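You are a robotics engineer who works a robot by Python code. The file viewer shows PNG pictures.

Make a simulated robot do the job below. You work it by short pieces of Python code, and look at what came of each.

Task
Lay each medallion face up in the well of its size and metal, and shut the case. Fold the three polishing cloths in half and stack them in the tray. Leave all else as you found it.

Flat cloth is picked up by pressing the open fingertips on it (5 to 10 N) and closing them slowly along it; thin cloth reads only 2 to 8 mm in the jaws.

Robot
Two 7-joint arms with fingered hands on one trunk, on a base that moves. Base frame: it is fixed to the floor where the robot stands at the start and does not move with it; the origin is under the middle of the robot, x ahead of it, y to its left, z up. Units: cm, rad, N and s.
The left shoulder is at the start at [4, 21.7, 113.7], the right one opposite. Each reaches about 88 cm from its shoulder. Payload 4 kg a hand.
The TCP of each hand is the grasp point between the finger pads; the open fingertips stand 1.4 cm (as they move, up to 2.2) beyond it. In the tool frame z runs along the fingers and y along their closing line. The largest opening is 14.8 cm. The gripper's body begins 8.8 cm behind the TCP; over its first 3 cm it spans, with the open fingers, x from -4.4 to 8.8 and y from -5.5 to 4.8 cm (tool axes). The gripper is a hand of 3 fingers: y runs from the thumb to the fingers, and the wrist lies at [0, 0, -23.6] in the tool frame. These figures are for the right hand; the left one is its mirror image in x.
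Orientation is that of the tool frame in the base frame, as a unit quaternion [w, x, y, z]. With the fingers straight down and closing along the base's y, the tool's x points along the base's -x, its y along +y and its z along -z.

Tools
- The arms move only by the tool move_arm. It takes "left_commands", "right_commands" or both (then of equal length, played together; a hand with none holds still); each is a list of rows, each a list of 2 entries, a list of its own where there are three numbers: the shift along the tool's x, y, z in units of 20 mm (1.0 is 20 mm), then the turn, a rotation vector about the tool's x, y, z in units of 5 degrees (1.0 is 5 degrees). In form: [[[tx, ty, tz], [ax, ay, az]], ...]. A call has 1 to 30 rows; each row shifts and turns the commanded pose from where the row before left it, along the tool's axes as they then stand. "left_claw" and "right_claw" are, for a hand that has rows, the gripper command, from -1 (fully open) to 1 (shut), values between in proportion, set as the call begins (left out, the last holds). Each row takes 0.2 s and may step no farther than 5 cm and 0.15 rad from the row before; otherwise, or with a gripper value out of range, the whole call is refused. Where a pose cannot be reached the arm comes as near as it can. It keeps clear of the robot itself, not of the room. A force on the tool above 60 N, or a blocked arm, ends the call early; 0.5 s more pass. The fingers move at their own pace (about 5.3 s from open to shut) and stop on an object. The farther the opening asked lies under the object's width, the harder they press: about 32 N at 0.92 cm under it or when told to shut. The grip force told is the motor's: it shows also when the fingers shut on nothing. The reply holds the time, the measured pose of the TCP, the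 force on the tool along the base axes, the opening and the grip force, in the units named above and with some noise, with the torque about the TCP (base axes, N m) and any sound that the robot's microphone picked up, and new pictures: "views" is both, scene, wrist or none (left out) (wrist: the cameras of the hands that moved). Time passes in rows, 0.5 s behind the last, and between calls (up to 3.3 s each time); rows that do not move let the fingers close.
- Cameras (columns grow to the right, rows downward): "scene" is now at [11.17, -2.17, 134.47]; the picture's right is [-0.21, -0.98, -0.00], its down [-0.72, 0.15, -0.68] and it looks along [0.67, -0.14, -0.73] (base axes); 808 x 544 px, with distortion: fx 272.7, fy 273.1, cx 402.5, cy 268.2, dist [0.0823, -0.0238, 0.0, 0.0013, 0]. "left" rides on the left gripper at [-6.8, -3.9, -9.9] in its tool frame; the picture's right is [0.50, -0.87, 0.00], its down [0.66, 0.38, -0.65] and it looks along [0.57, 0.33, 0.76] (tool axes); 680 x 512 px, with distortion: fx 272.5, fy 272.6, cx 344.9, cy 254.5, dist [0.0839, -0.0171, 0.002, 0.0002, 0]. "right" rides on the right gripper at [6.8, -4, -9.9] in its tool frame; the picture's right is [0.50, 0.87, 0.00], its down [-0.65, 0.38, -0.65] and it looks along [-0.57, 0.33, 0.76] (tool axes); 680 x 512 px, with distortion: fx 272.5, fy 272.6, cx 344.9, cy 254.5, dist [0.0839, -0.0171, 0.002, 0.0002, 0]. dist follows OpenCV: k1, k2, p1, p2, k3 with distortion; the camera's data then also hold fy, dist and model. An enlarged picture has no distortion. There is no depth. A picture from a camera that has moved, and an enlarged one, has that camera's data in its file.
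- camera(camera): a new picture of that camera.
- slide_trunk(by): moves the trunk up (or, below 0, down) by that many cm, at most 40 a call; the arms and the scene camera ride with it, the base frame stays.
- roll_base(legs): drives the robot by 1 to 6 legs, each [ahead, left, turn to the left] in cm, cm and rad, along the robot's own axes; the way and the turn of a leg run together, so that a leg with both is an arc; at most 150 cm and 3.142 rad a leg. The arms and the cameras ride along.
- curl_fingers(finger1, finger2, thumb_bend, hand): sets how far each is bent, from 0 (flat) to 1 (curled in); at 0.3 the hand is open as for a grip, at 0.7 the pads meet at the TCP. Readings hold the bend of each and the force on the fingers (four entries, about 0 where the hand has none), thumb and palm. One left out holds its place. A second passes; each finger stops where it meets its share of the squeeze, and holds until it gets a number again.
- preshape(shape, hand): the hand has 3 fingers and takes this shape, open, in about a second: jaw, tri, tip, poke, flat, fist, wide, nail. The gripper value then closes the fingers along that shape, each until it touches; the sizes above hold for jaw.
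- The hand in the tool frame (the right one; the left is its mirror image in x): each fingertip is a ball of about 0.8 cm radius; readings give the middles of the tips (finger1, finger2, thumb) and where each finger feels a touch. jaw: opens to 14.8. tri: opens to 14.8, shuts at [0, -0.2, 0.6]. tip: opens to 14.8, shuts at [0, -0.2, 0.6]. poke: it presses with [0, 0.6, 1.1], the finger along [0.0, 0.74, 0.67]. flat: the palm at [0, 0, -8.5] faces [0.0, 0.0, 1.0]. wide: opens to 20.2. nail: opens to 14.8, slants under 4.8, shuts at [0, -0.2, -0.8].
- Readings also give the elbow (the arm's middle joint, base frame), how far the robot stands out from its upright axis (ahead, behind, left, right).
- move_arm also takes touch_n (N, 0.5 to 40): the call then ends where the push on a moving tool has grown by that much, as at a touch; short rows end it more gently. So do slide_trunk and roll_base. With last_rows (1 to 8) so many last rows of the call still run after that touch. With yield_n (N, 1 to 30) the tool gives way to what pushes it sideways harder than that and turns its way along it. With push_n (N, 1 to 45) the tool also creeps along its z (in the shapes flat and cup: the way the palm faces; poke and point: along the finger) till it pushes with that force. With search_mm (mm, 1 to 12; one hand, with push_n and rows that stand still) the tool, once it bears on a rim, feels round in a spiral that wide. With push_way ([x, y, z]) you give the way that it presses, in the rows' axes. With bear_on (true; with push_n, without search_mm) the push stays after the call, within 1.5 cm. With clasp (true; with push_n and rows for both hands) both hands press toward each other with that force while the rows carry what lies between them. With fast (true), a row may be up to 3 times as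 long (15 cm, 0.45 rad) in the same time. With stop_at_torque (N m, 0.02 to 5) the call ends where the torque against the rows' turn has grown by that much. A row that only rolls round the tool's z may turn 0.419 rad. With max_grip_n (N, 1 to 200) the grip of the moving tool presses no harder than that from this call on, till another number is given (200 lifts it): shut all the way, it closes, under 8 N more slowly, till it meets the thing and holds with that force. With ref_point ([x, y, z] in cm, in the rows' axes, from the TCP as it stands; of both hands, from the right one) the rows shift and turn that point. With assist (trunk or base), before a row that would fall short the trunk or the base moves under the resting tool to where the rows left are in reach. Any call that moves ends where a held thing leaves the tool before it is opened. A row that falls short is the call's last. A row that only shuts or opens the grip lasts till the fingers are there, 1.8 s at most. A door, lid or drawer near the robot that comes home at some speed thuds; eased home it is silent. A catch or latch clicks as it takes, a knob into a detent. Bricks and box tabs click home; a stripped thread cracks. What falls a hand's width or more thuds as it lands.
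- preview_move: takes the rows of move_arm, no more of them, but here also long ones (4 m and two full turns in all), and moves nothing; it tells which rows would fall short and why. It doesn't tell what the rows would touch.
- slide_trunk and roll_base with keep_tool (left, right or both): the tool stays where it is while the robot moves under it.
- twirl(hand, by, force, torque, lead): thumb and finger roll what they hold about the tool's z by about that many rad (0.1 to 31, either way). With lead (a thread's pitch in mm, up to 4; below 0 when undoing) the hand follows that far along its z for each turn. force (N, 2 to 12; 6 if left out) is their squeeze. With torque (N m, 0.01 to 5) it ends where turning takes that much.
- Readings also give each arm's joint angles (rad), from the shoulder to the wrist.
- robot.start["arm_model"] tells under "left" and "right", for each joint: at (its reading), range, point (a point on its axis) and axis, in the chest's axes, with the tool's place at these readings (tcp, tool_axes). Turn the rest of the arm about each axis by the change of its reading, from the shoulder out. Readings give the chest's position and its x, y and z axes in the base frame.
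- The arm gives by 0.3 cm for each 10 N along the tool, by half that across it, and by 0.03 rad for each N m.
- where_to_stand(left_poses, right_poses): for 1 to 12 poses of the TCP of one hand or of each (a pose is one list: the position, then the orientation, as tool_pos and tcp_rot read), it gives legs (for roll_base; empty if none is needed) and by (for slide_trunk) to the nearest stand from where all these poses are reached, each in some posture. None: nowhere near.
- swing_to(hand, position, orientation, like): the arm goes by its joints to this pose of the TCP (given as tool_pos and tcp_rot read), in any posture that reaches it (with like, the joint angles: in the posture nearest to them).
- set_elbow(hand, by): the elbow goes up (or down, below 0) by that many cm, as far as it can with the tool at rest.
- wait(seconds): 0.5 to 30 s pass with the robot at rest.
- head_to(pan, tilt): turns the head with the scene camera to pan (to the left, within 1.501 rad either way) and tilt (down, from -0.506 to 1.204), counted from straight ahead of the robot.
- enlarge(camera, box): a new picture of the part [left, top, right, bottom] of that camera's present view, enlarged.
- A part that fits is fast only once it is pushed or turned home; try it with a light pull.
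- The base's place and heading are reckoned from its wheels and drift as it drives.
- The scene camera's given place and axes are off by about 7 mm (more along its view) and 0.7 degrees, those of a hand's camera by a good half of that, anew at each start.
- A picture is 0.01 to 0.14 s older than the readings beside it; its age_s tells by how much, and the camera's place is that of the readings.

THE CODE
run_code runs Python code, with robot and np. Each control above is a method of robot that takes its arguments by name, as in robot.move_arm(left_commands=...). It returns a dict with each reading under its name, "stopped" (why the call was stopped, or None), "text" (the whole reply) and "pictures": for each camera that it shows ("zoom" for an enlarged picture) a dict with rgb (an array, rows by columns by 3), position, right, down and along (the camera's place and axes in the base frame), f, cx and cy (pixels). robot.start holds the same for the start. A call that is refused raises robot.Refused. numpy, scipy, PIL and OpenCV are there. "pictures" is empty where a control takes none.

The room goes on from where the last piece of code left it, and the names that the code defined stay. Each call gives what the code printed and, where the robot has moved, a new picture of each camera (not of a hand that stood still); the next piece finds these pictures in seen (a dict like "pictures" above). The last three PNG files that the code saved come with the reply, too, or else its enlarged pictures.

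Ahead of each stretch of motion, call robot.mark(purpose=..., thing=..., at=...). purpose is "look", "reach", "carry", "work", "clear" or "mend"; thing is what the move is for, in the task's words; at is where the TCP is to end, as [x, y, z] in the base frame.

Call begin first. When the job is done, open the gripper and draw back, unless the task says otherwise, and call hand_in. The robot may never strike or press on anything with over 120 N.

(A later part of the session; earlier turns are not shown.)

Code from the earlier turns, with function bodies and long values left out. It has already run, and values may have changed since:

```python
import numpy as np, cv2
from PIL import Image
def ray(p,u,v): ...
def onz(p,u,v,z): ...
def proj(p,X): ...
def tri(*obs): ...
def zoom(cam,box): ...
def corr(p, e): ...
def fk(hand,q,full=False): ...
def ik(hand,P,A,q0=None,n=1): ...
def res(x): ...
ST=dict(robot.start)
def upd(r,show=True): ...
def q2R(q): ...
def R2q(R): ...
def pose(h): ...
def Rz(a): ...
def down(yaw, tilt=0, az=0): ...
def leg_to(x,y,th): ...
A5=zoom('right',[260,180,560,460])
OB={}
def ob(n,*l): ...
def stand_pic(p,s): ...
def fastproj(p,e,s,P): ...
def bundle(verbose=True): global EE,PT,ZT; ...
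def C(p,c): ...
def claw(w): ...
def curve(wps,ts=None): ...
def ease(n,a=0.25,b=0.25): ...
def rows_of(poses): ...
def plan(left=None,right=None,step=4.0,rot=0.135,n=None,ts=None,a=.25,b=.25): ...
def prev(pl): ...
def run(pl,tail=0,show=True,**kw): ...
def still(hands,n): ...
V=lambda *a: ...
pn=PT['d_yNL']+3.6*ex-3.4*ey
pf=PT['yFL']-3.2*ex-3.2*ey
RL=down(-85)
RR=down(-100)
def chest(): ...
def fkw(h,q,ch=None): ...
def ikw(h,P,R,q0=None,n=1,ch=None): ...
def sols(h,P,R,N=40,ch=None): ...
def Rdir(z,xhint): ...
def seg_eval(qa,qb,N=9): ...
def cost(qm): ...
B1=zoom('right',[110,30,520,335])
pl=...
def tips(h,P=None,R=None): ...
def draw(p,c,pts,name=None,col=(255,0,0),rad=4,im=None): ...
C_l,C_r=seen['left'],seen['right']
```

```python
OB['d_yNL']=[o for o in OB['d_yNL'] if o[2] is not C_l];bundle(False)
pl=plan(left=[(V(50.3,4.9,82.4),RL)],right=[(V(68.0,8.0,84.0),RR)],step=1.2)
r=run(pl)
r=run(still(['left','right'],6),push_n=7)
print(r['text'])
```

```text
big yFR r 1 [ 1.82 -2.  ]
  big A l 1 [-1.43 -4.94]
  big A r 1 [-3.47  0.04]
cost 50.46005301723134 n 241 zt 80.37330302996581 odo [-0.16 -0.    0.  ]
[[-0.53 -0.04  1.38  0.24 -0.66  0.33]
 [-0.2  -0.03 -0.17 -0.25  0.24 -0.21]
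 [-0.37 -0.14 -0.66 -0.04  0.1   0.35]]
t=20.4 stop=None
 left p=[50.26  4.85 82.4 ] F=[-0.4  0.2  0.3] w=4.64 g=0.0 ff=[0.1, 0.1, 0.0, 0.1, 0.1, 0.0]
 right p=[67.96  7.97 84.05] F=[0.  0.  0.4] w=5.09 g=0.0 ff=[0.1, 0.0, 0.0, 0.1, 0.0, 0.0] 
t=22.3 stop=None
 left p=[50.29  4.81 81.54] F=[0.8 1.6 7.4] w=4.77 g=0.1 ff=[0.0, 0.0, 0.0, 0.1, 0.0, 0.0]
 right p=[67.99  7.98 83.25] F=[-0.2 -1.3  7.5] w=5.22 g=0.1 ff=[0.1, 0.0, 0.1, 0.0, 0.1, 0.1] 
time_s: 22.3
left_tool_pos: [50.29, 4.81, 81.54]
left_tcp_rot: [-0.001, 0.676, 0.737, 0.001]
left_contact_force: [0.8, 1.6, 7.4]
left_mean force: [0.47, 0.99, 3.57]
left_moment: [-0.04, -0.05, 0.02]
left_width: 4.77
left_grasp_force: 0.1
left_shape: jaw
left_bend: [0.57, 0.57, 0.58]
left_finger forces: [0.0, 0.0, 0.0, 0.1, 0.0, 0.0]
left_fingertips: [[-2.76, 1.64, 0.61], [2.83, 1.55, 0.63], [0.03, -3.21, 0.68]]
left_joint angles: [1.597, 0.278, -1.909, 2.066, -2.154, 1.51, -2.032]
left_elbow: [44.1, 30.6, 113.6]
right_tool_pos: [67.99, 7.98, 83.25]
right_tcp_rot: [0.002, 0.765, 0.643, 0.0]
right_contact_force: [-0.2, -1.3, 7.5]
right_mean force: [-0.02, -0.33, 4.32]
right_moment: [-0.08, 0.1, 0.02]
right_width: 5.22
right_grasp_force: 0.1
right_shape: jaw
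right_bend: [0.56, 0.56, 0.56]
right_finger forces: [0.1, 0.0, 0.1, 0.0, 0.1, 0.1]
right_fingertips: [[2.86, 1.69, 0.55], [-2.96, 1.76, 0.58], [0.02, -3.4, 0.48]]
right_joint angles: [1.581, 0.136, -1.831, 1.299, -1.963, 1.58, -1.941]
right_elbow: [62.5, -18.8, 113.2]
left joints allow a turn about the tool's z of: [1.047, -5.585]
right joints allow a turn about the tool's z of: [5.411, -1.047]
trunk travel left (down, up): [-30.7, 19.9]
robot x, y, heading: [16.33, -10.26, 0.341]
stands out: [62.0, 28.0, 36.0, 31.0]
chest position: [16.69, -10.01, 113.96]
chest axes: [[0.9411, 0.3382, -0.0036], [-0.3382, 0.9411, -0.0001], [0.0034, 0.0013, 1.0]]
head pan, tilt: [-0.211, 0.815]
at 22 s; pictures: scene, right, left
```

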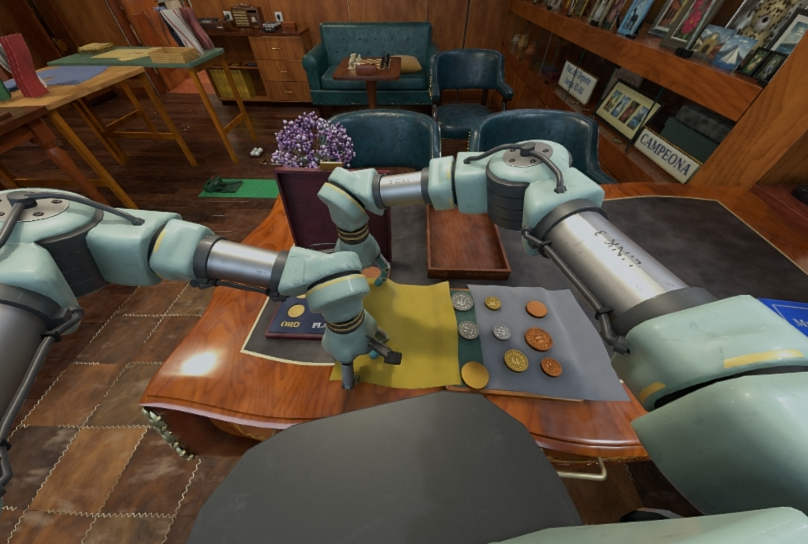

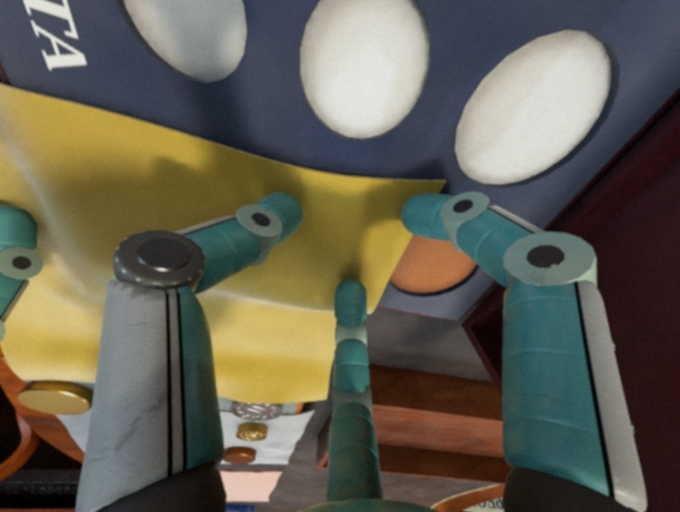

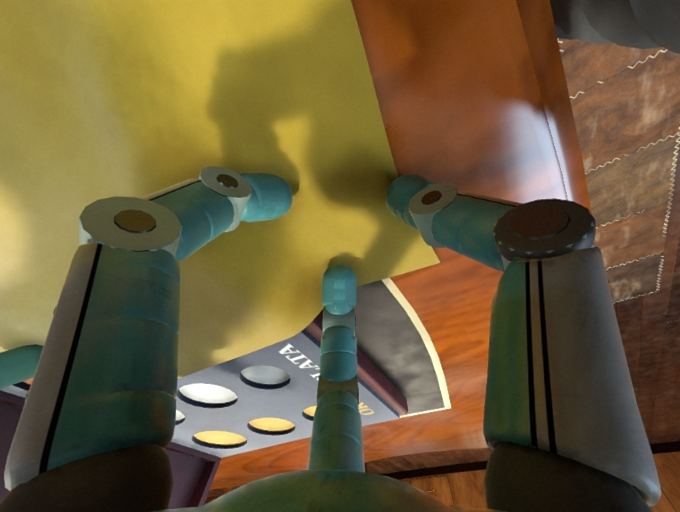

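```python
pL,_=pose('left');pR,_=pose('right')
pl=plan(left=[(pL+V(.7,-.5,0),RL)],right=[(pR+V(-1.6,-.5,0),RR)],n=8,a=.15,b=.15)
prev(pl)
robot.mark(purpose='work',thing='yellow polishing cloth',at=[51,4.3,81.5])
r=run(pl,tail=3,push_n=6,left_claw=1,right_claw=1)
print(ST['left_fingertips'],ST['right_fingertips'])
```

```text
8 rows: every row is in reach
left fingertips at the last pose, as now bent (base frame): [[52.8, 1.8, 80.7], [52.3, 7.3, 80.6], [47.8, 4.1, 80.7]]
right fingertips at the last pose, as now bent (base frame): [[68.5, 10.0, 82.3], [67.5, 4.3, 82.3], [63.0, 8.1, 82.3]]
t=25.2 stop=None
 left p=[50.95  4.25 81.62] F=[-0.9  0.1  4.5] w=0.00 g=31.1 ff=[0.0, 0.0, 0.1, 0.0, 0.0, 0.1]
 right p=[66.34  7.45 82.95] F=[-0.5 -0.7  0.8] w=2.21 g=32.6 ff=[0.0, 0.0, 0.1, 0.1, 0.0, 0.0] 
[[-0.83, 0.52, 0.64], [1.01, 0.7, 0.39], [0.03, -0.37, 0.61]] [[-0.09, 0.04, -0.56], [2.11, -1.43, -1.69], [0.05, -1.06, -0.31]]
at 25 s; pictures: scene, right, left
```

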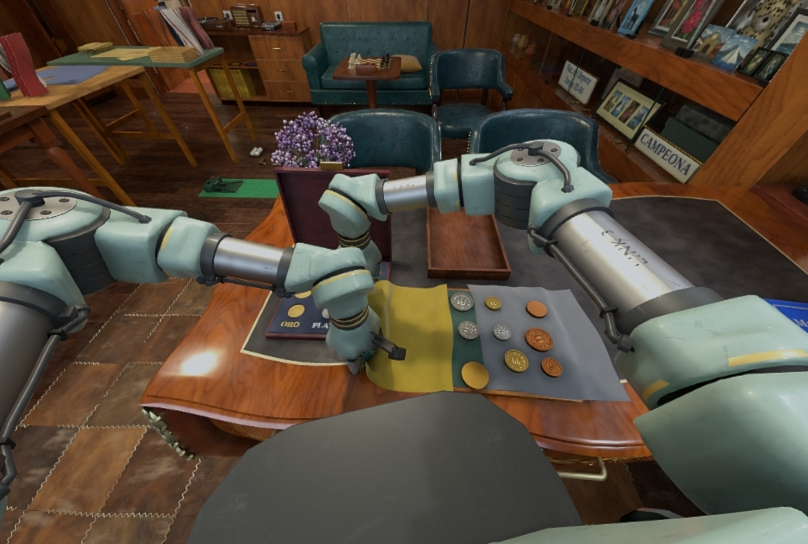

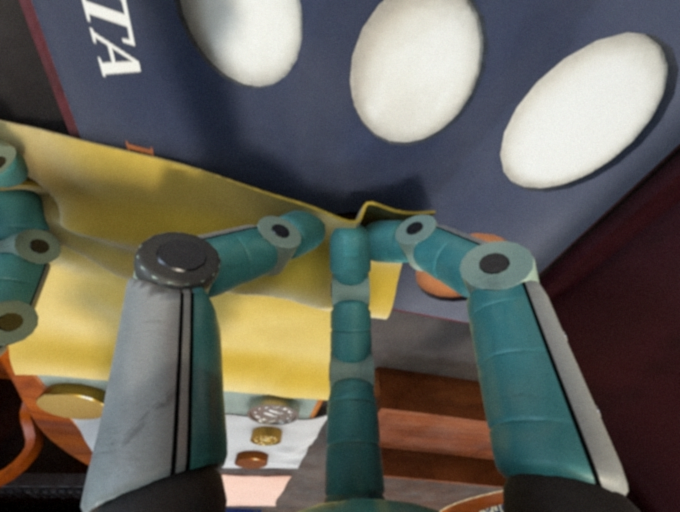

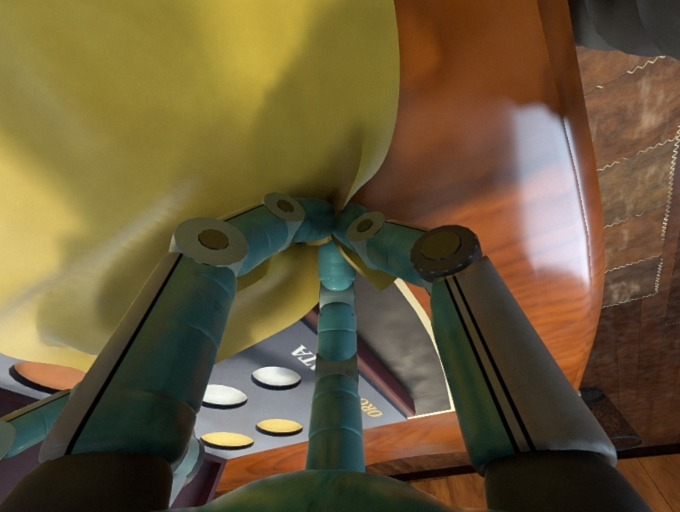

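```python
z=zoom('right',[240,140,480,320]);z=zoom('left',[230,140,450,320]);z=zoom('scene',[300,240,500,400])
print(r['text'])
```

```text
time_s: 25.2
left_tool_pos: [50.95, 4.25, 81.62]
left_tcp_rot: [0.0, 0.674, 0.738, -0.002]
left_contact_force: [-0.9, 0.1, 4.5]
left_mean force: [-1.29, 0.61, 6.59]
left_moment: [-0.08, -0.1, 0.0]
left_width: 0.0
left_grasp_force: 31.1
left_shape: jaw
left_bend: [0.69, 0.69, 0.7]
left_finger forces: [0.0, 0.0, 0.1, 0.0, 0.0, 0.1]
left_fingertips: [[-0.83, 0.52, 0.64], [1.01, 0.7, 0.39], [0.03, -0.37, 0.61]]
left_joint angles: [1.597, 0.262, -1.901, 2.039, -2.138, 1.508, -2.042]
left_elbow: [44.4, 30.0, 113.6]
right_tool_pos: [66.34, 7.45, 82.95]
right_tcp_rot: [-0.001, 0.765, 0.644, 0.001]
right_contact_force: [-0.5, -0.7, 0.8]
right_mean force: [2.18, 1.0, 4.89]
right_moment: [0.06, 0.1, 0.01]
right_width: 2.21
right_grasp_force: 32.6
right_shape: jaw
right_bend: [0.77, 0.87, 0.62]
right_finger forces: [0.0, 0.0, 0.1, 0.1, 0.0, 0.0]
right_fingertips: [[-0.09, 0.04, -0.56], [2.11, -1.43, -1.69], [0.05, -1.06, -0.31]]
right_joint angles: [1.58, 0.162, -1.829, 1.393, -1.983, 1.567, -1.866]
right_elbow: [62.8, -19.7, 113.2]
left joints allow a turn about the tool's z of: [1.047, -5.585]
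right joints allow a turn about the tool's z of: [5.236, -1.047]
trunk travel left (down, up): [-30.7, 19.9]
robot x, y, heading: [16.32, -10.26, 0.341]
stands out: [59.0, 28.0, 35.0, 32.0]
chest position: [16.77, -9.98, 113.94]
chest axes: [[0.941, 0.3383, -0.0045], [-0.3383, 0.9411, -0.0001], [0.0042, 0.0016, 1.0]]
head pan, tilt: [-0.211, 0.815]
at 27 s; pictures: 038_zoom.png, 039_zoom.png, 040_zoom.png
```

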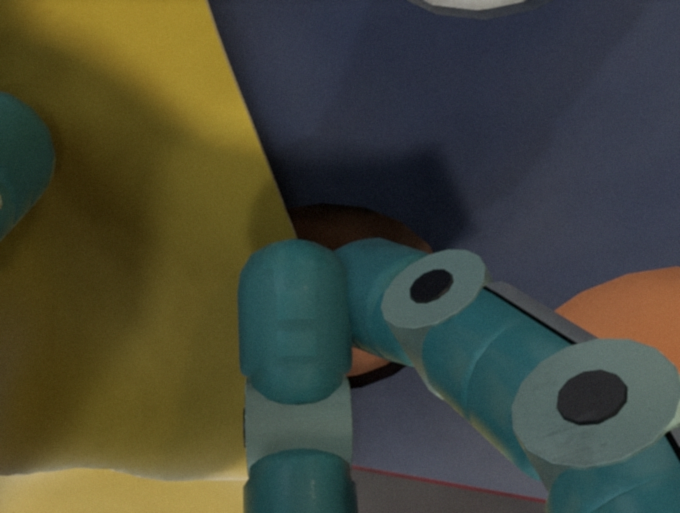

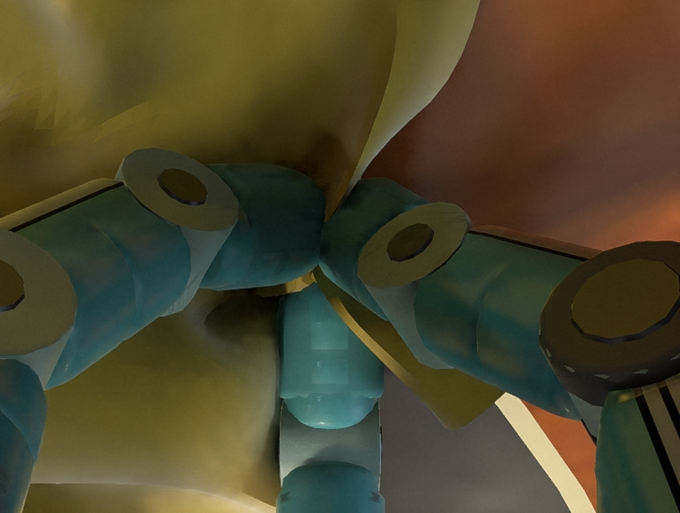

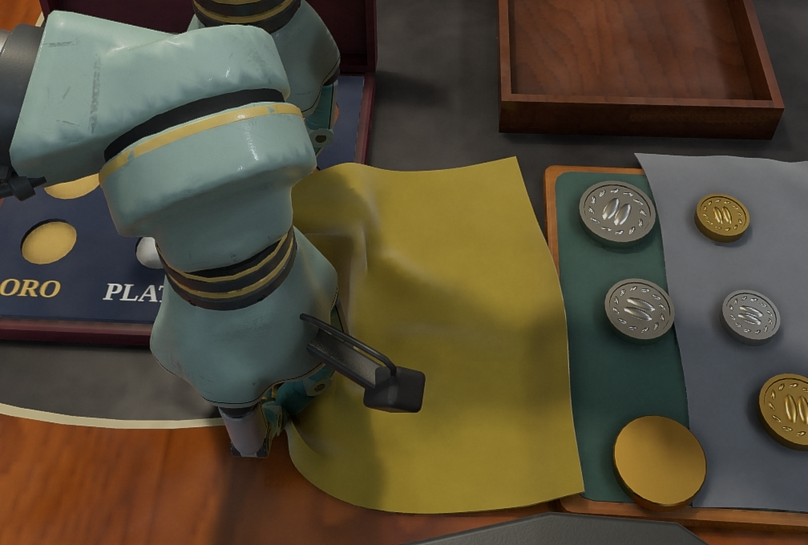

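```python
pr=robot.camera(camera='right');pl_=robot.camera(camera='left');ps=robot.camera(camera='scene')
D_r=pr['pictures']['right'];D_l=pl_['pictures']['left'];D_s=ps['pictures']['scene']
print({k:v for k,v in pr.items() if k in('right_fingertips','right_tool_pos','right_width','text')})
Image.fromarray(D_r['rgb']).save('a.png');Image.fromarray(D_l['rgb']).save('b.png');Image.fromarray(D_s['rgb']).save('c.png')
```

```text
{'text': 'taken'}
at 28 s; pictures: a.png, b.png, c.png
```

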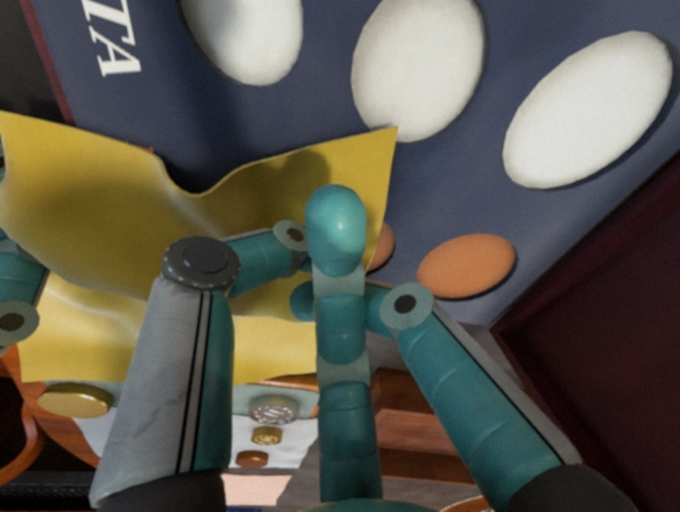

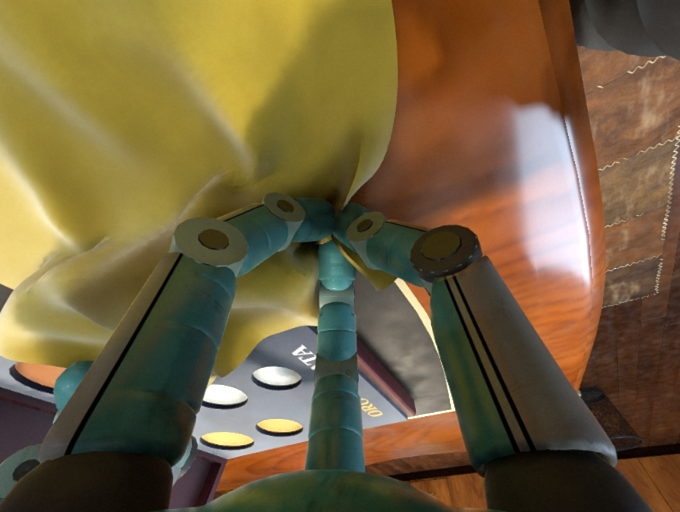

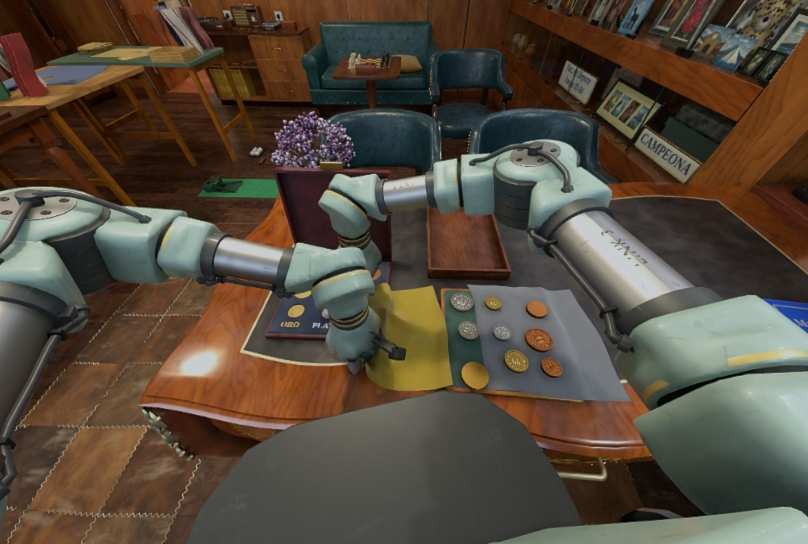

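```python
r=upd(robot.wait(seconds=0.5));print(ST['right_bend'],ST['right_fingertips'],ST['left_bend'],ST['left_fingertips'])
print([l for l in r['text'].split('\n') if 'touch' in l or 'feel' in l])
z=zoom('right',[140,90,480,350]);z2_=zoom('left',[0,260,300,490]);z3_=zoom('scene',[330,240,450,330])
```

```text
t=28.9 stop=None
 left p=[50.97  4.24 81.61] F=[-1.   1.   5.6] w=0.00 g=32.6 ff=[0.1, 0.1, 0.1, 0.0, 0.0, 0.0]
 right p=[66.48  7.41 83.28] F=[ 2.9 -2.2  4.1] w=4.96 g=0.0 ff=[0.0, 0.0, 0.0, 0.0, 0.0, 0.0] 
[0.7, 0.75, 0.4] [[0.13, 0.7, 0.69], [0.31, -0.58, 0.2], [0.02, -5.35, 0.73]] [0.69, 0.69, 0.7] [[-0.83, 0.52, 0.64], [0.88, 0.73, 0.39], [0.03, -0.37, 0.61]]
[]
at 29 s; pictures: scene, right, 045_zoom.png, 046_zoom.png, 047_zoom.png
```

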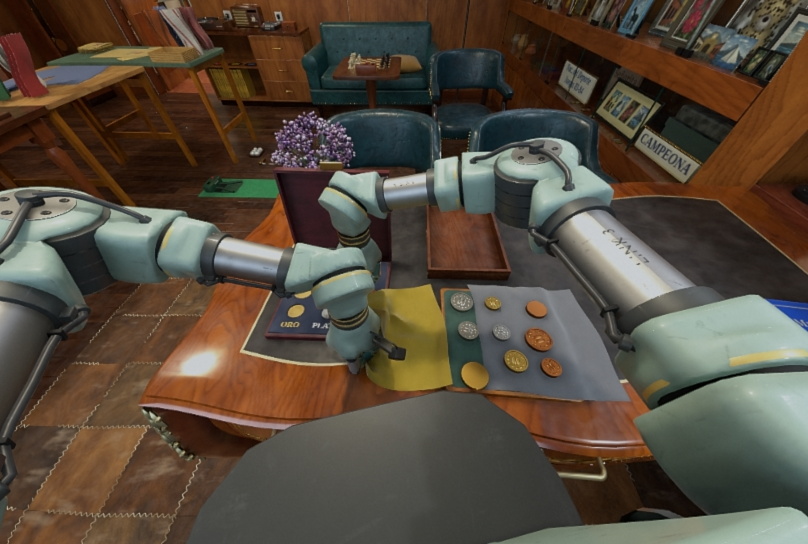

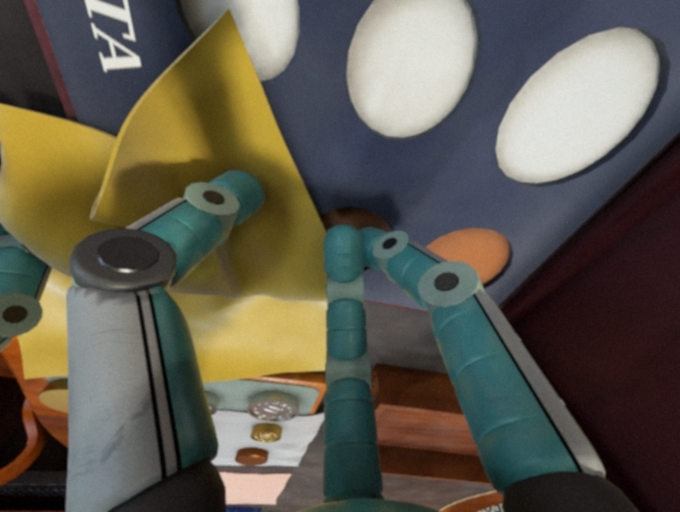

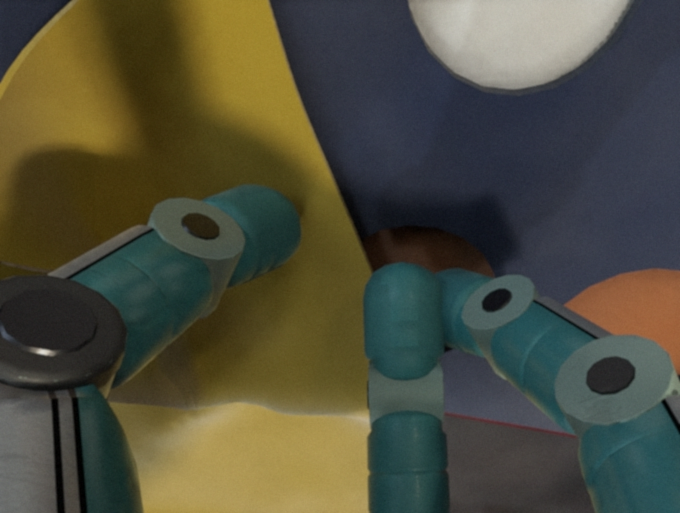

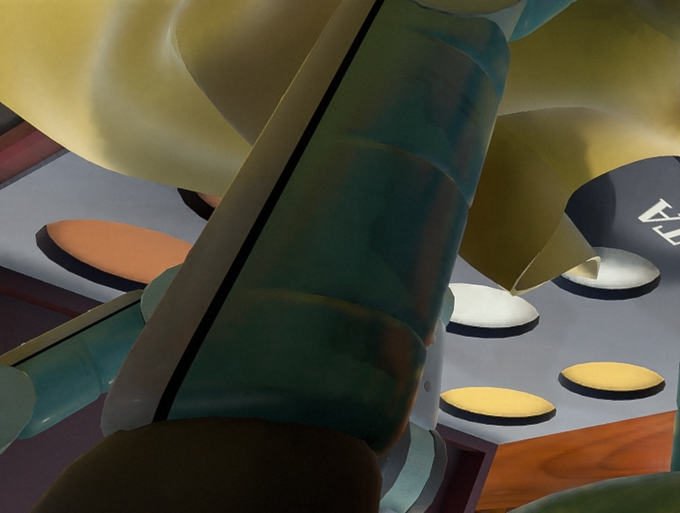

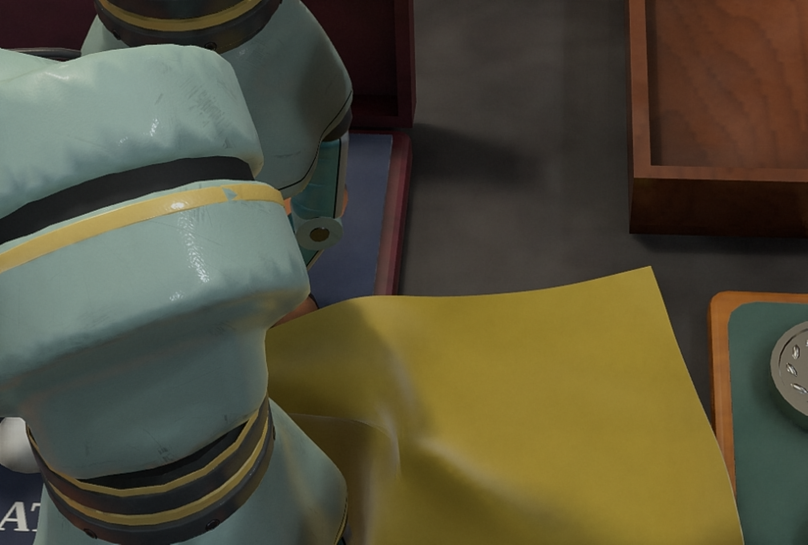

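```python
robot.mark(purpose='mend',thing='yellow polishing cloth',at=[68,8,87.5])
pl=plan(right=[(V(66.8,7.5,86),RR),(V(68,8,87.5),RR)],step=1.5,a=.05)
r=run(pl,tail=4,right_claw=claw(5.2));print(ST['right_bend'],ST['right_fingertips'],ST['left_bend'],ST['left_fingertips'])
E_l=robot.camera(camera='left')['pictures']['left'];Image.fromarray(E_l['rgb']).save('b.png')
```

```text
t=30.8 stop=None
 left p=[50.97  4.25 81.61] F=[-0.6  0.2  4.4] w=0.00 g=31.8 ff=[0.0, 0.0, 0.1, 0.0, 0.0, 0.0]
 right p=[67.89  8.06 87.24] F=[-0.3 -0.3  0.1] w=5.18 g=0.1 ff=[0.1, 0.0, 0.0, 0.0, 0.0, 0.1] 
[0.56, 0.56, 0.56] [[2.86, 1.65, 0.59], [-2.96, 1.66, 0.64], [0.03, -3.39, 0.53]] [0.69, 0.69, 0.7] [[-0.83, 0.52, 0.64], [0.88, 0.73, 0.39], [0.03, -0.37, 0.61]]
at 31 s; pictures: scene, right, b.png
```

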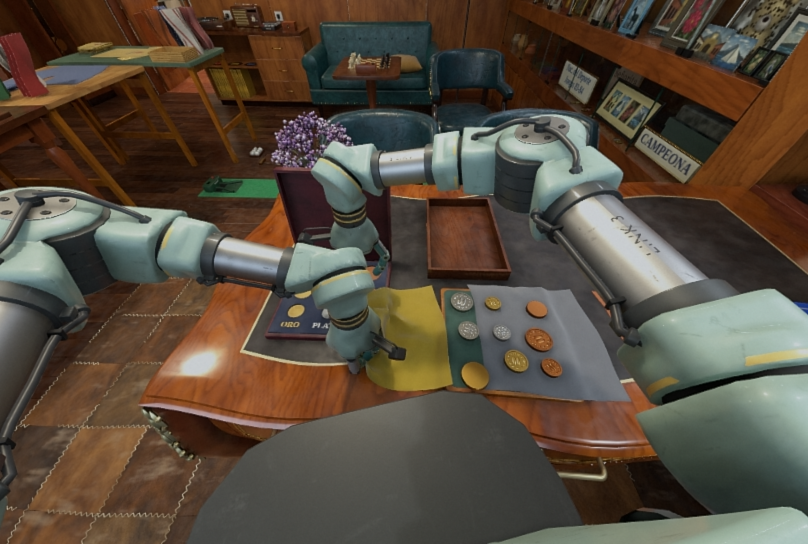

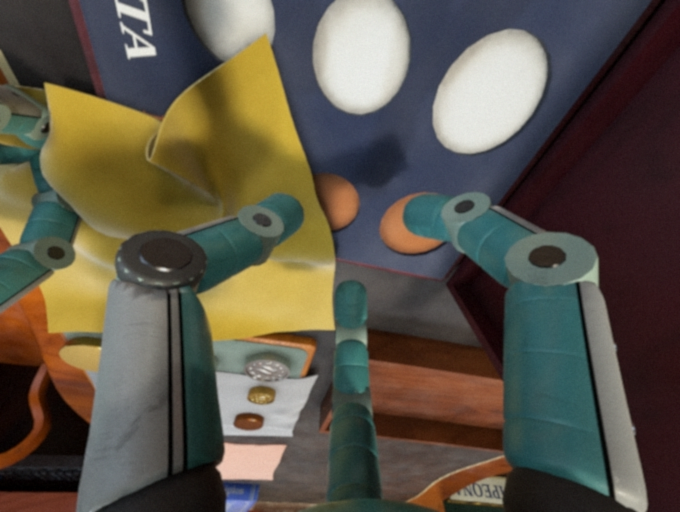

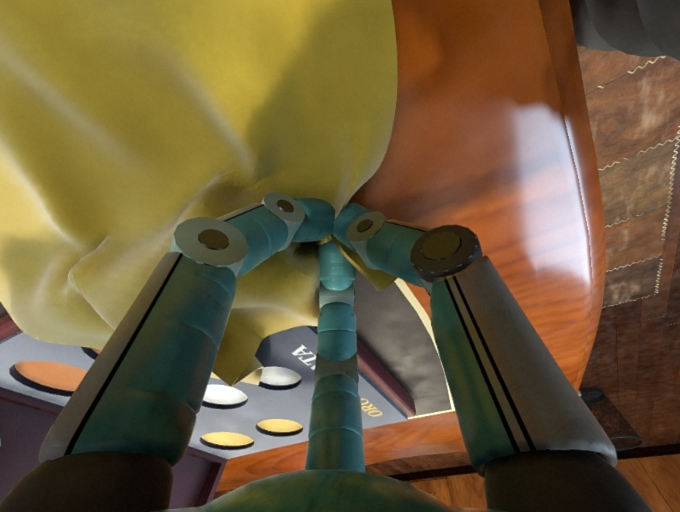

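```python
E_r=seen['right'];E_s=seen['scene']
ZPRI=80.1;bundle(False)
E1=zoom('right',[20,0,400,290]);E2=zoom('left',[150,270,370,435])
er=C(E_r,'r');el=C(E_l,'l')
for n,u,v in [('apex',267,35),('pleat',150,150),('pleat base',222,200),('far edge',315,175),('far edge2',333,235),('NL',46,84),('mid',165,118)]:
    print(n,[onz(er,u,v,z) for z in(82,83,84)])
print(tri((er,267,35),(el,235,386)),tri((er,267,35),(el,262,375)))
es=C(E_s,'s');print('right edge',[onz(es,u,v,80.4) for u,v in[(430,284),(443,315),(448,350),(452,386)]])
```

```text
big yFR r 1 [ 1.86 -2.04]
  big A l 1 [-1.51 -5.03]
  big A r 1 [-3.4   0.02]
cost 51.000232440622156 n 242 zt 80.11413267251618 odo [-0.17 -0.01  0.  ]
[[-0.52  0.11  1.55  0.22 -0.67  0.35]
 [-0.2  -0.14 -0.02 -0.18  0.23 -0.19]
 [-0.37 -0.3  -0.48 -0.04  0.11  0.36]]
apex [array([61.84, 13.87, 82.  ]), array([62.02, 14.  , 83.  ]), array([62.2 , 14.12, 84.  ])]
pleat [array([56.78,  6.84, 82.  ]), array([57.29,  7.43, 83.  ]), array([57.8 ,  8.01, 84.  ])]
pleat base [array([60.46,  5.02, 82.  ]), array([60.73,  5.73, 83.  ]), array([61.  ,  6.43, 84.  ])]
far edge [array([65.41,  8.61, 82.  ]), array([65.35,  9.08, 83.  ]), array([65.3 ,  9.54, 84.  ])]
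far edge2 [array([67.78,  4.8 , 82.  ]), array([67.58,  5.52, 83.  ]), array([67.37,  6.24, 84.  ])]
NL [array([52.86,  8.46, 82.  ]), array([53.62,  8.94, 83.  ]), array([54.39,  9.42, 84.  ])]
mid [array([57.61,  8.85, 82.  ]), array([58.07,  9.3 , 83.  ]), array([58.52,  9.75, 84.  ])]
(array([62.69, 13.1 , 82.34]), [1.13, 1.13]) (array([61.96, 13.58, 81.35]), [0.32, 0.32])
right edge [array([72.76, -7.65, 80.4 ]), array([ 63.98, -11.19,  80.4 ]), array([ 55.63, -12.47,  80.4 ]), array([ 48.6 , -13.33,  80.4 ])]
at 31 s; pictures: 052_zoom.png, 053_zoom.png
```

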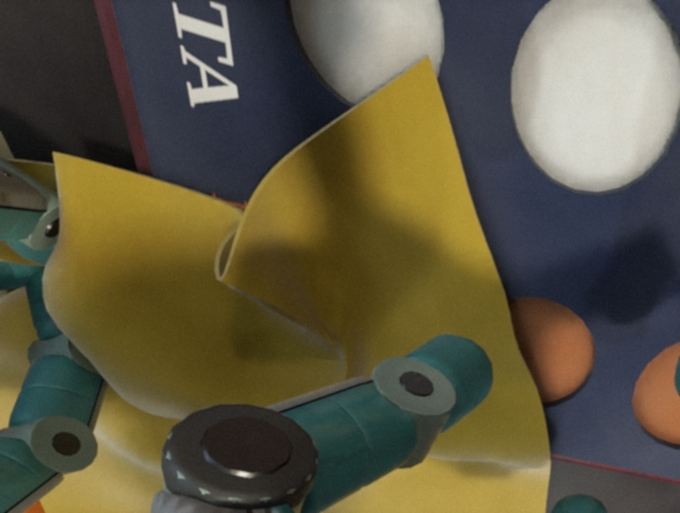

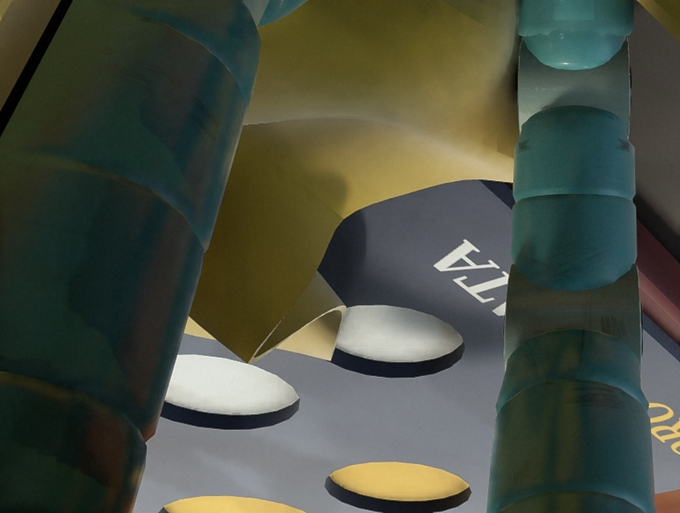

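```python
print('bottom fold',onz(C(E2,'l'),252,362,81.9),'apex',onz(C(E2,'l'),333,361,81.7))
pl=plan(left=[(V(50,4.2,84),RL),(V(45.8,3.6,87),RL)],step=1.0)
prev(pl)
robot.mark(purpose='mend',thing='yellow polishing cloth',at=[45.8,3.6,87])
r=run(pl,tail=2);print(ST['left_bend'],ST['left_fingertips'])
E_r=robot.camera(camera='right')['pictures']['right'];Image.fromarray(E_r['rgb']).save('b.png')
```

```text
bottom fold [64.33 12.88 81.9 ] apex [62.81 14.   81.7 ]
11 rows: every row is in reach
left fingertips at the last pose, as now bent (base frame): [[46.3, 2.9, 86.2], [46.4, 4.6, 86.4], [45.4, 3.7, 86.2]]
t=33.5 stop=None
 left p=[45.8   3.7  86.83] F=[ 0.5 -0.5 -0.4] w=0.00 g=31.4 ff=[0.0, 0.1, 0.1, 0.0, 0.0, 0.1]
 right p=[67.89  8.07 87.22] F=[-0.3 -0.2  0.1] w=5.18 g=0.0 ff=[0.0, 0.1, 0.0, 0.0, 0.1, 0.0] 
[0.69, 0.69, 0.7] [[-0.83, 0.52, 0.64], [0.88, 0.73, 0.39], [0.03, -0.37, 0.61]]
at 34 s; pictures: scene, left, b.png
```

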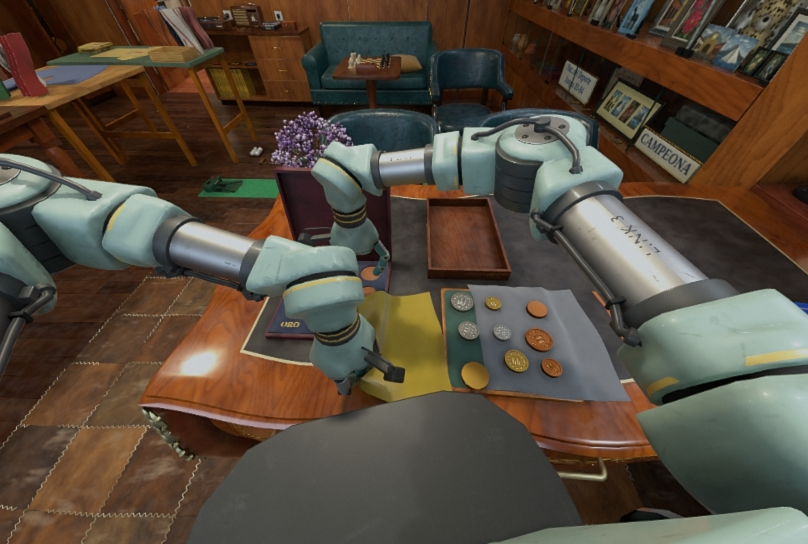

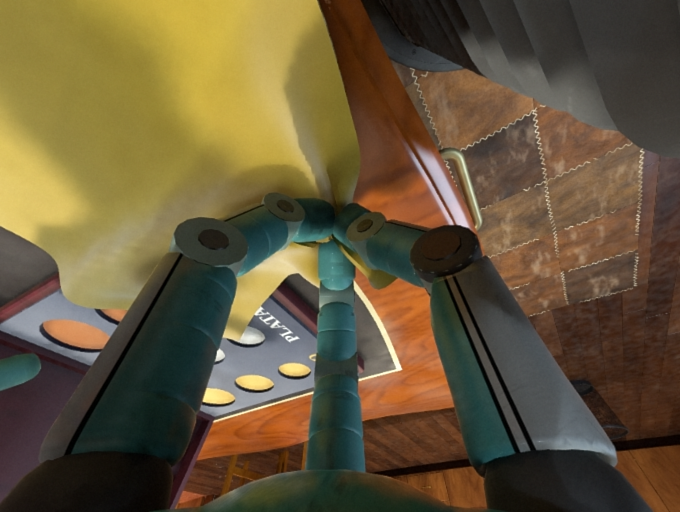

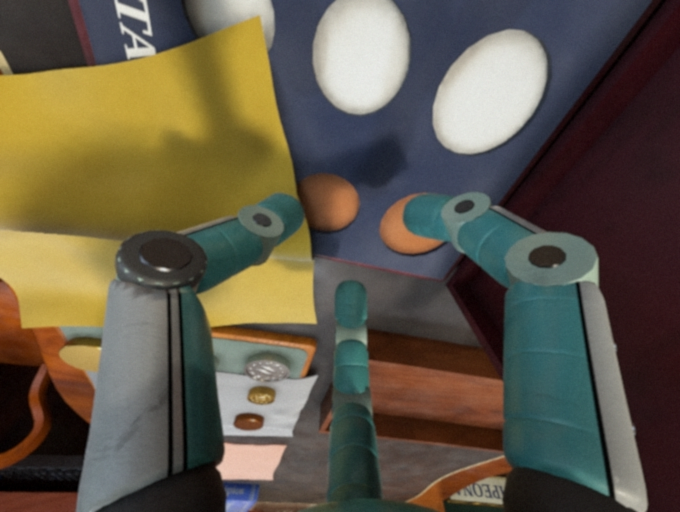

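```python
er=C(E_r,'r')
print([onz(er,u,v,81.85) for u,v in[(259,15),(275,100),(298,190),(190,41),(120,61)]])
def ell(p,c,u,v,z,thr=28):
    im=cv2.GaussianBlur(p['rgb'],(3,3),0).astype(int);m=np.zeros((im.shape[0]+2,im.shape[1]+2),np.uint8)
    return None
print('wells',[onz(er,u,v,81.7) for u,v in[(362,55),(491,91),(329,202),(418,223),(230,15)]])
RR2=down(-80);pc=V(59.5,9.9,0)
pl=plan(left=[(V(46.6,4.8,83.5),down(-85,12,190))],right=[(V(pc[0]+1,pc[1]-.2,86),down(-84)),(V(pc[0],pc[1],83.7),RR2)],step=1.5,ts={'left':[0,1],'right':[0,.7,1]})
prev(pl)
T=np.array([pc+2.8*V(np.cos(a),np.sin(a),0)+V(0,0,81.85) for a in np.radians([70,190,310])]);draw(E_r,'r',T,'a.png')
```

```text
[array([61.43, 14.38, 81.85]), array([62.54, 11.6 , 81.85]), array([64.7 ,  7.27, 81.85]), array([58.79, 12.48, 81.85]), array([55.95, 10.61, 81.85])]
wells [array([65.91, 14.67, 81.7 ]), array([72.35, 15.43, 81.7 ]), array([66.77,  7.05, 81.7 ]), array([72.99,  7.55, 81.7 ]), array([60.28, 13.93, 81.7 ])]
12 rows: every row is in reach
left fingertips at the last pose, as now bent (base frame): [[47.3, 4.1, 83.0], [47.3, 5.8, 83.2], [46.3, 4.8, 82.8]]
right fingertips at the last pose, as now bent (base frame): [[60.7, 13.1, 83.0], [61.7, 7.3, 83.1], [56.1, 9.3, 83.0]]
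at 34 s; pictures: scene, a.png
```

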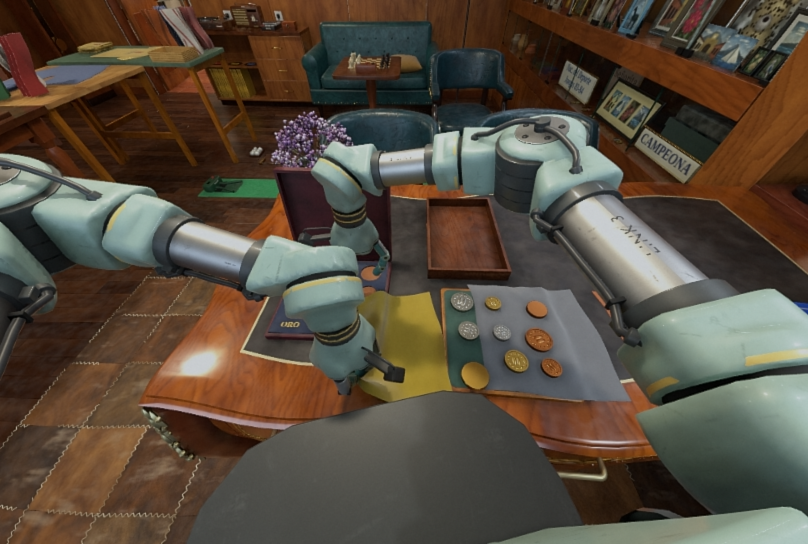

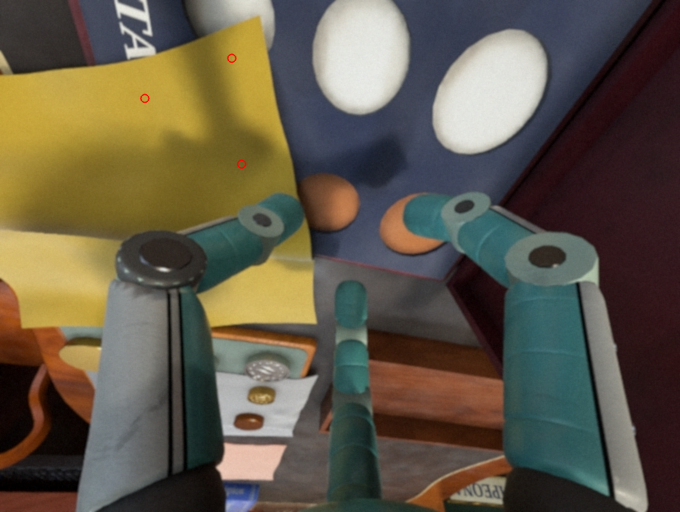

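```python
robot.mark(purpose='mend',thing='yellow polishing cloth',at=[59.5,9.9,83.2])
r=run(pl,right_claw=claw(4.2))
r=run(still(['right'],4),push_n=6)
r=run(still(['right'],9),push_n=6,right_claw=1,max_grip_n=15)
print(ST['right_bend'],ST['right_fingertips'])
z=zoom('right',[240,140,480,320])
```

```text
t=36.3 stop=None
 left p=[46.56  4.76 83.47] F=[ 0.3  0.4 -0.6] w=0.00 g=32.1 ff=[0.0, 0.1, 0.0, 0.0, 0.0, 0.0]
 right p=[59.48  9.94 83.7 ] F=[-0.2  0.1  0.5] w=4.29 g=0.1 ff=[0.1, 0.0, 0.0, 0.0, 0.1, 0.0] 
t=37.8 stop=None
 left p=[46.56  4.74 83.47] F=[ 0.1  0.6 -0.4] w=0.00 g=31.7 ff=[0.1, 0.0, 0.0, 0.1, 0.0, 0.0]
 right p=[59.44  9.9  83.15] F=[-0.4 -1.   8. ] w=4.35 g=0.0 ff=[0.0, 0.0, 0.0, 0.0, 0.0, 0.0] 
t=41.3 stop=None
 left p=[46.56  4.74 83.48] F=[ 0.   0.7 -0.3] w=0.00 g=32.0 ff=[0.1, 0.0, 0.1, 0.0, 0.1, 0.0]
 right p=[59.43  9.95 83.01] F=[-0.7 -0.4  7.8] w=1.60 g=15.0 ff=[0.1, 0.0, 0.0, 0.0, 0.0, 0.0] 
[0.72, 0.71, 0.65] [[0.7, 0.02, 0.14], [-0.83, 0.08, 0.2], [0.0, -1.18, 0.24]]
at 41 s; pictures: scene, right, left, 063_zoom.png
```

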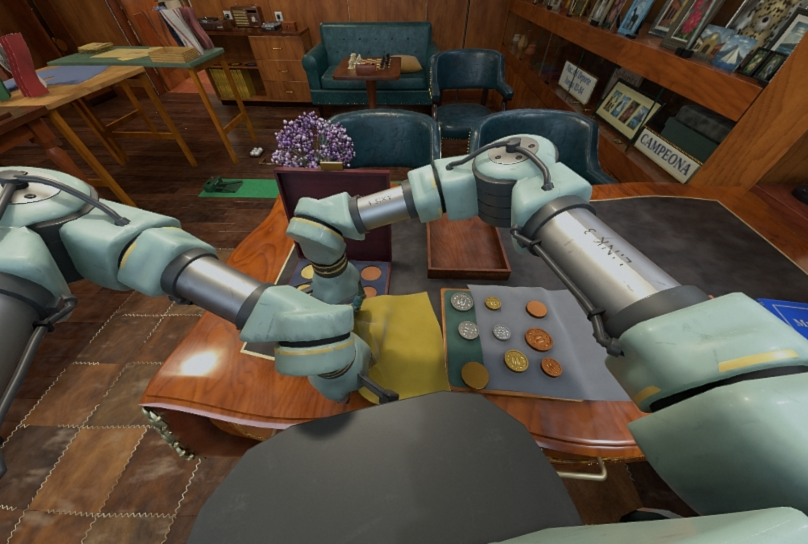

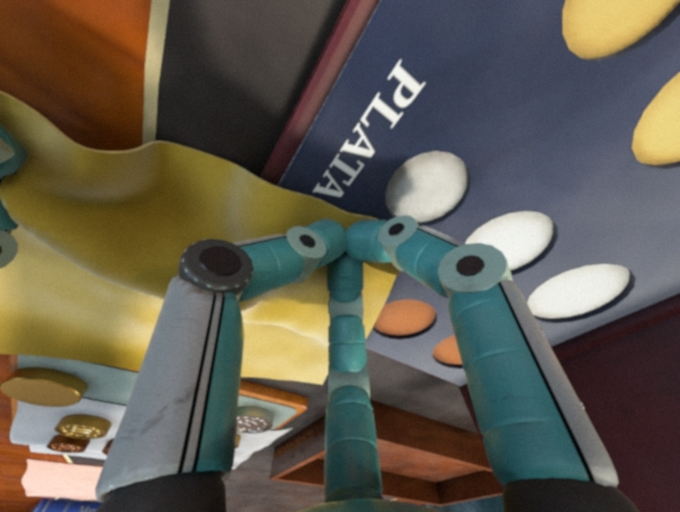

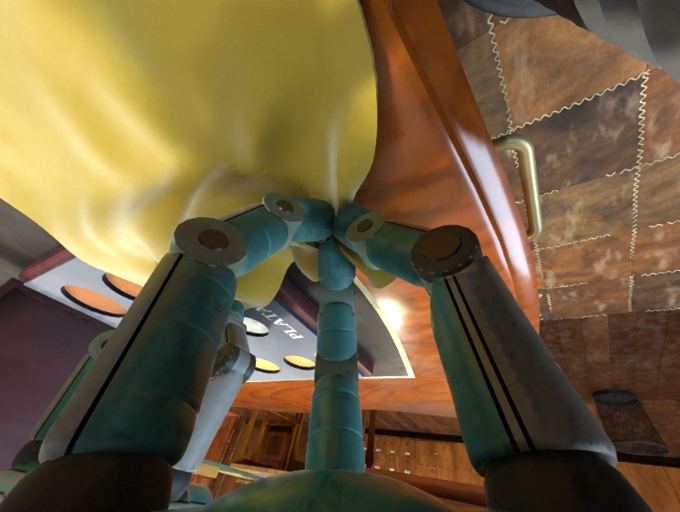

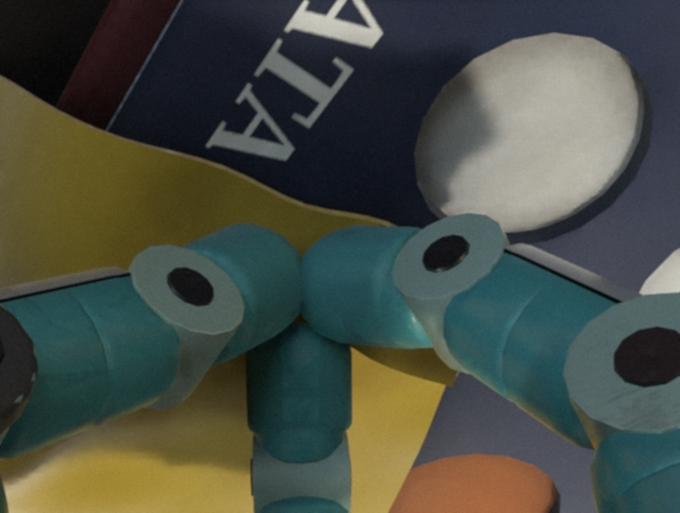

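```python
robot.mark(purpose='work',thing='yellow polishing cloth',at=[60.5,8.5,86.5])
p,_=pose('right')
pl=plan(right=[(p+V(.2,-.3,2),RR2),(p+V(1,-1.4,3.6),RR2)],step=.9)
r=run(pl,tail=1);print(ST['right_bend'],ST['right_fingertips'])
z=zoom('right',[240,140,480,320])
```

```text
t=43.2 stop=None
 left p=[46.58  4.75 83.47] F=[ 0.2  0.7 -0.3] w=0.00 g=31.8 ff=[0.0, 0.0, 0.1, 0.1, 0.0, 0.1]
 right p=[60.51  8.52 86.34] F=[-0.1  0.1  0. ] w=1.12 g=14.8 ff=[0.0, 0.1, 0.0, 0.1, 0.0, 0.0] 
[0.71, 0.71, 0.66] [[0.6, 0.13, 0.4], [-0.82, 0.12, 0.36], [0.0, -1.12, 0.46]]
at 43 s; pictures: scene, right, 066_zoom.png
```

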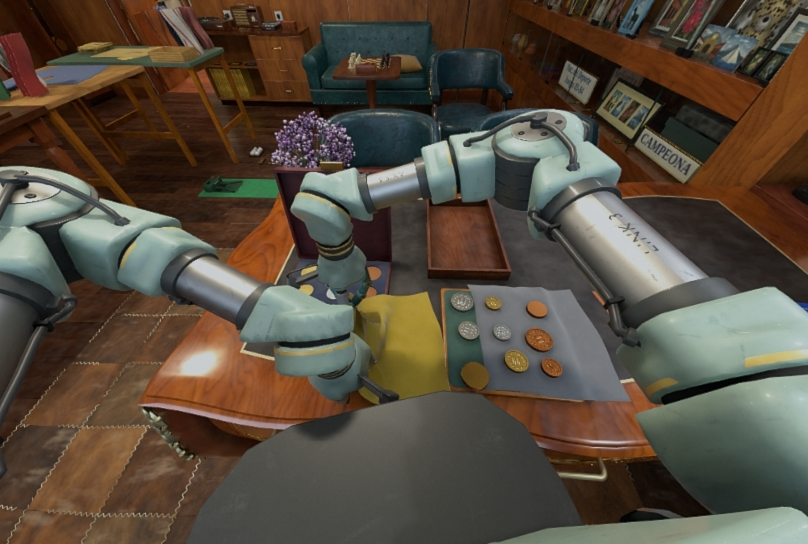

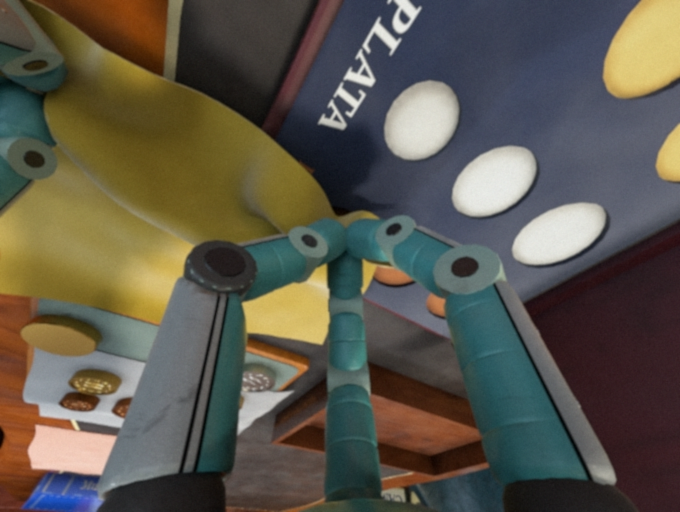

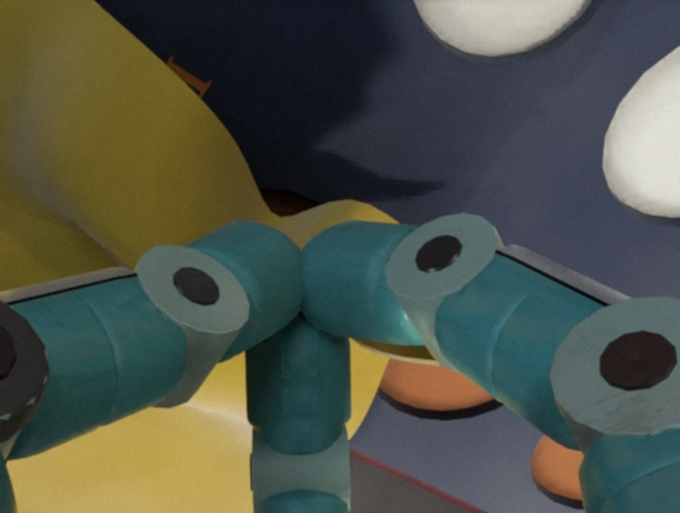

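```python
tx=V(.996,.091,0);ty=V(-.091,.996,0);TC=V(91.8,-15.5,0)
def tr(a,b,z): return TC+a*tx+b*ty+V(0,0,z)
RLt=down(-85,45,140);RRt=down(-104,40,205)
wl=[(V(49,0,92),down(-85,10,170)),(V(53,-5,104),down(-85,15,150)),(V(62,-8,108.5),down(-85,28,140)),(tr(-9.6,6.5,108),RLt)]
wr=[(V(64.5,3.5,92),down(-94,5,205)),(V(69.7,-3,104),down(-102,14,205)),(V(78.8,-6.4,108.5),down(-104,26,205)),(tr(7.3,6.5,108),RRt)]
pl=plan(left=wl,right=wr,step=2.8,ts=[0,10,24,35,56],a=.15,b=.25)
prev(pl)
```

```text
27 rows: every row is in reach
left fingertips at the last pose, as now bent (base frame): [[82.3, -10.6, 108.3], [82.5, -9.0, 107.7], [81.6, -10.2, 107.5]]
right fingertips at the last pose, as now bent (base frame): [[99.0, -7.8, 107.8], [98.8, -9.1, 107.2], [97.9, -8.0, 106.9]]
at 43 s; pictures: scene
```

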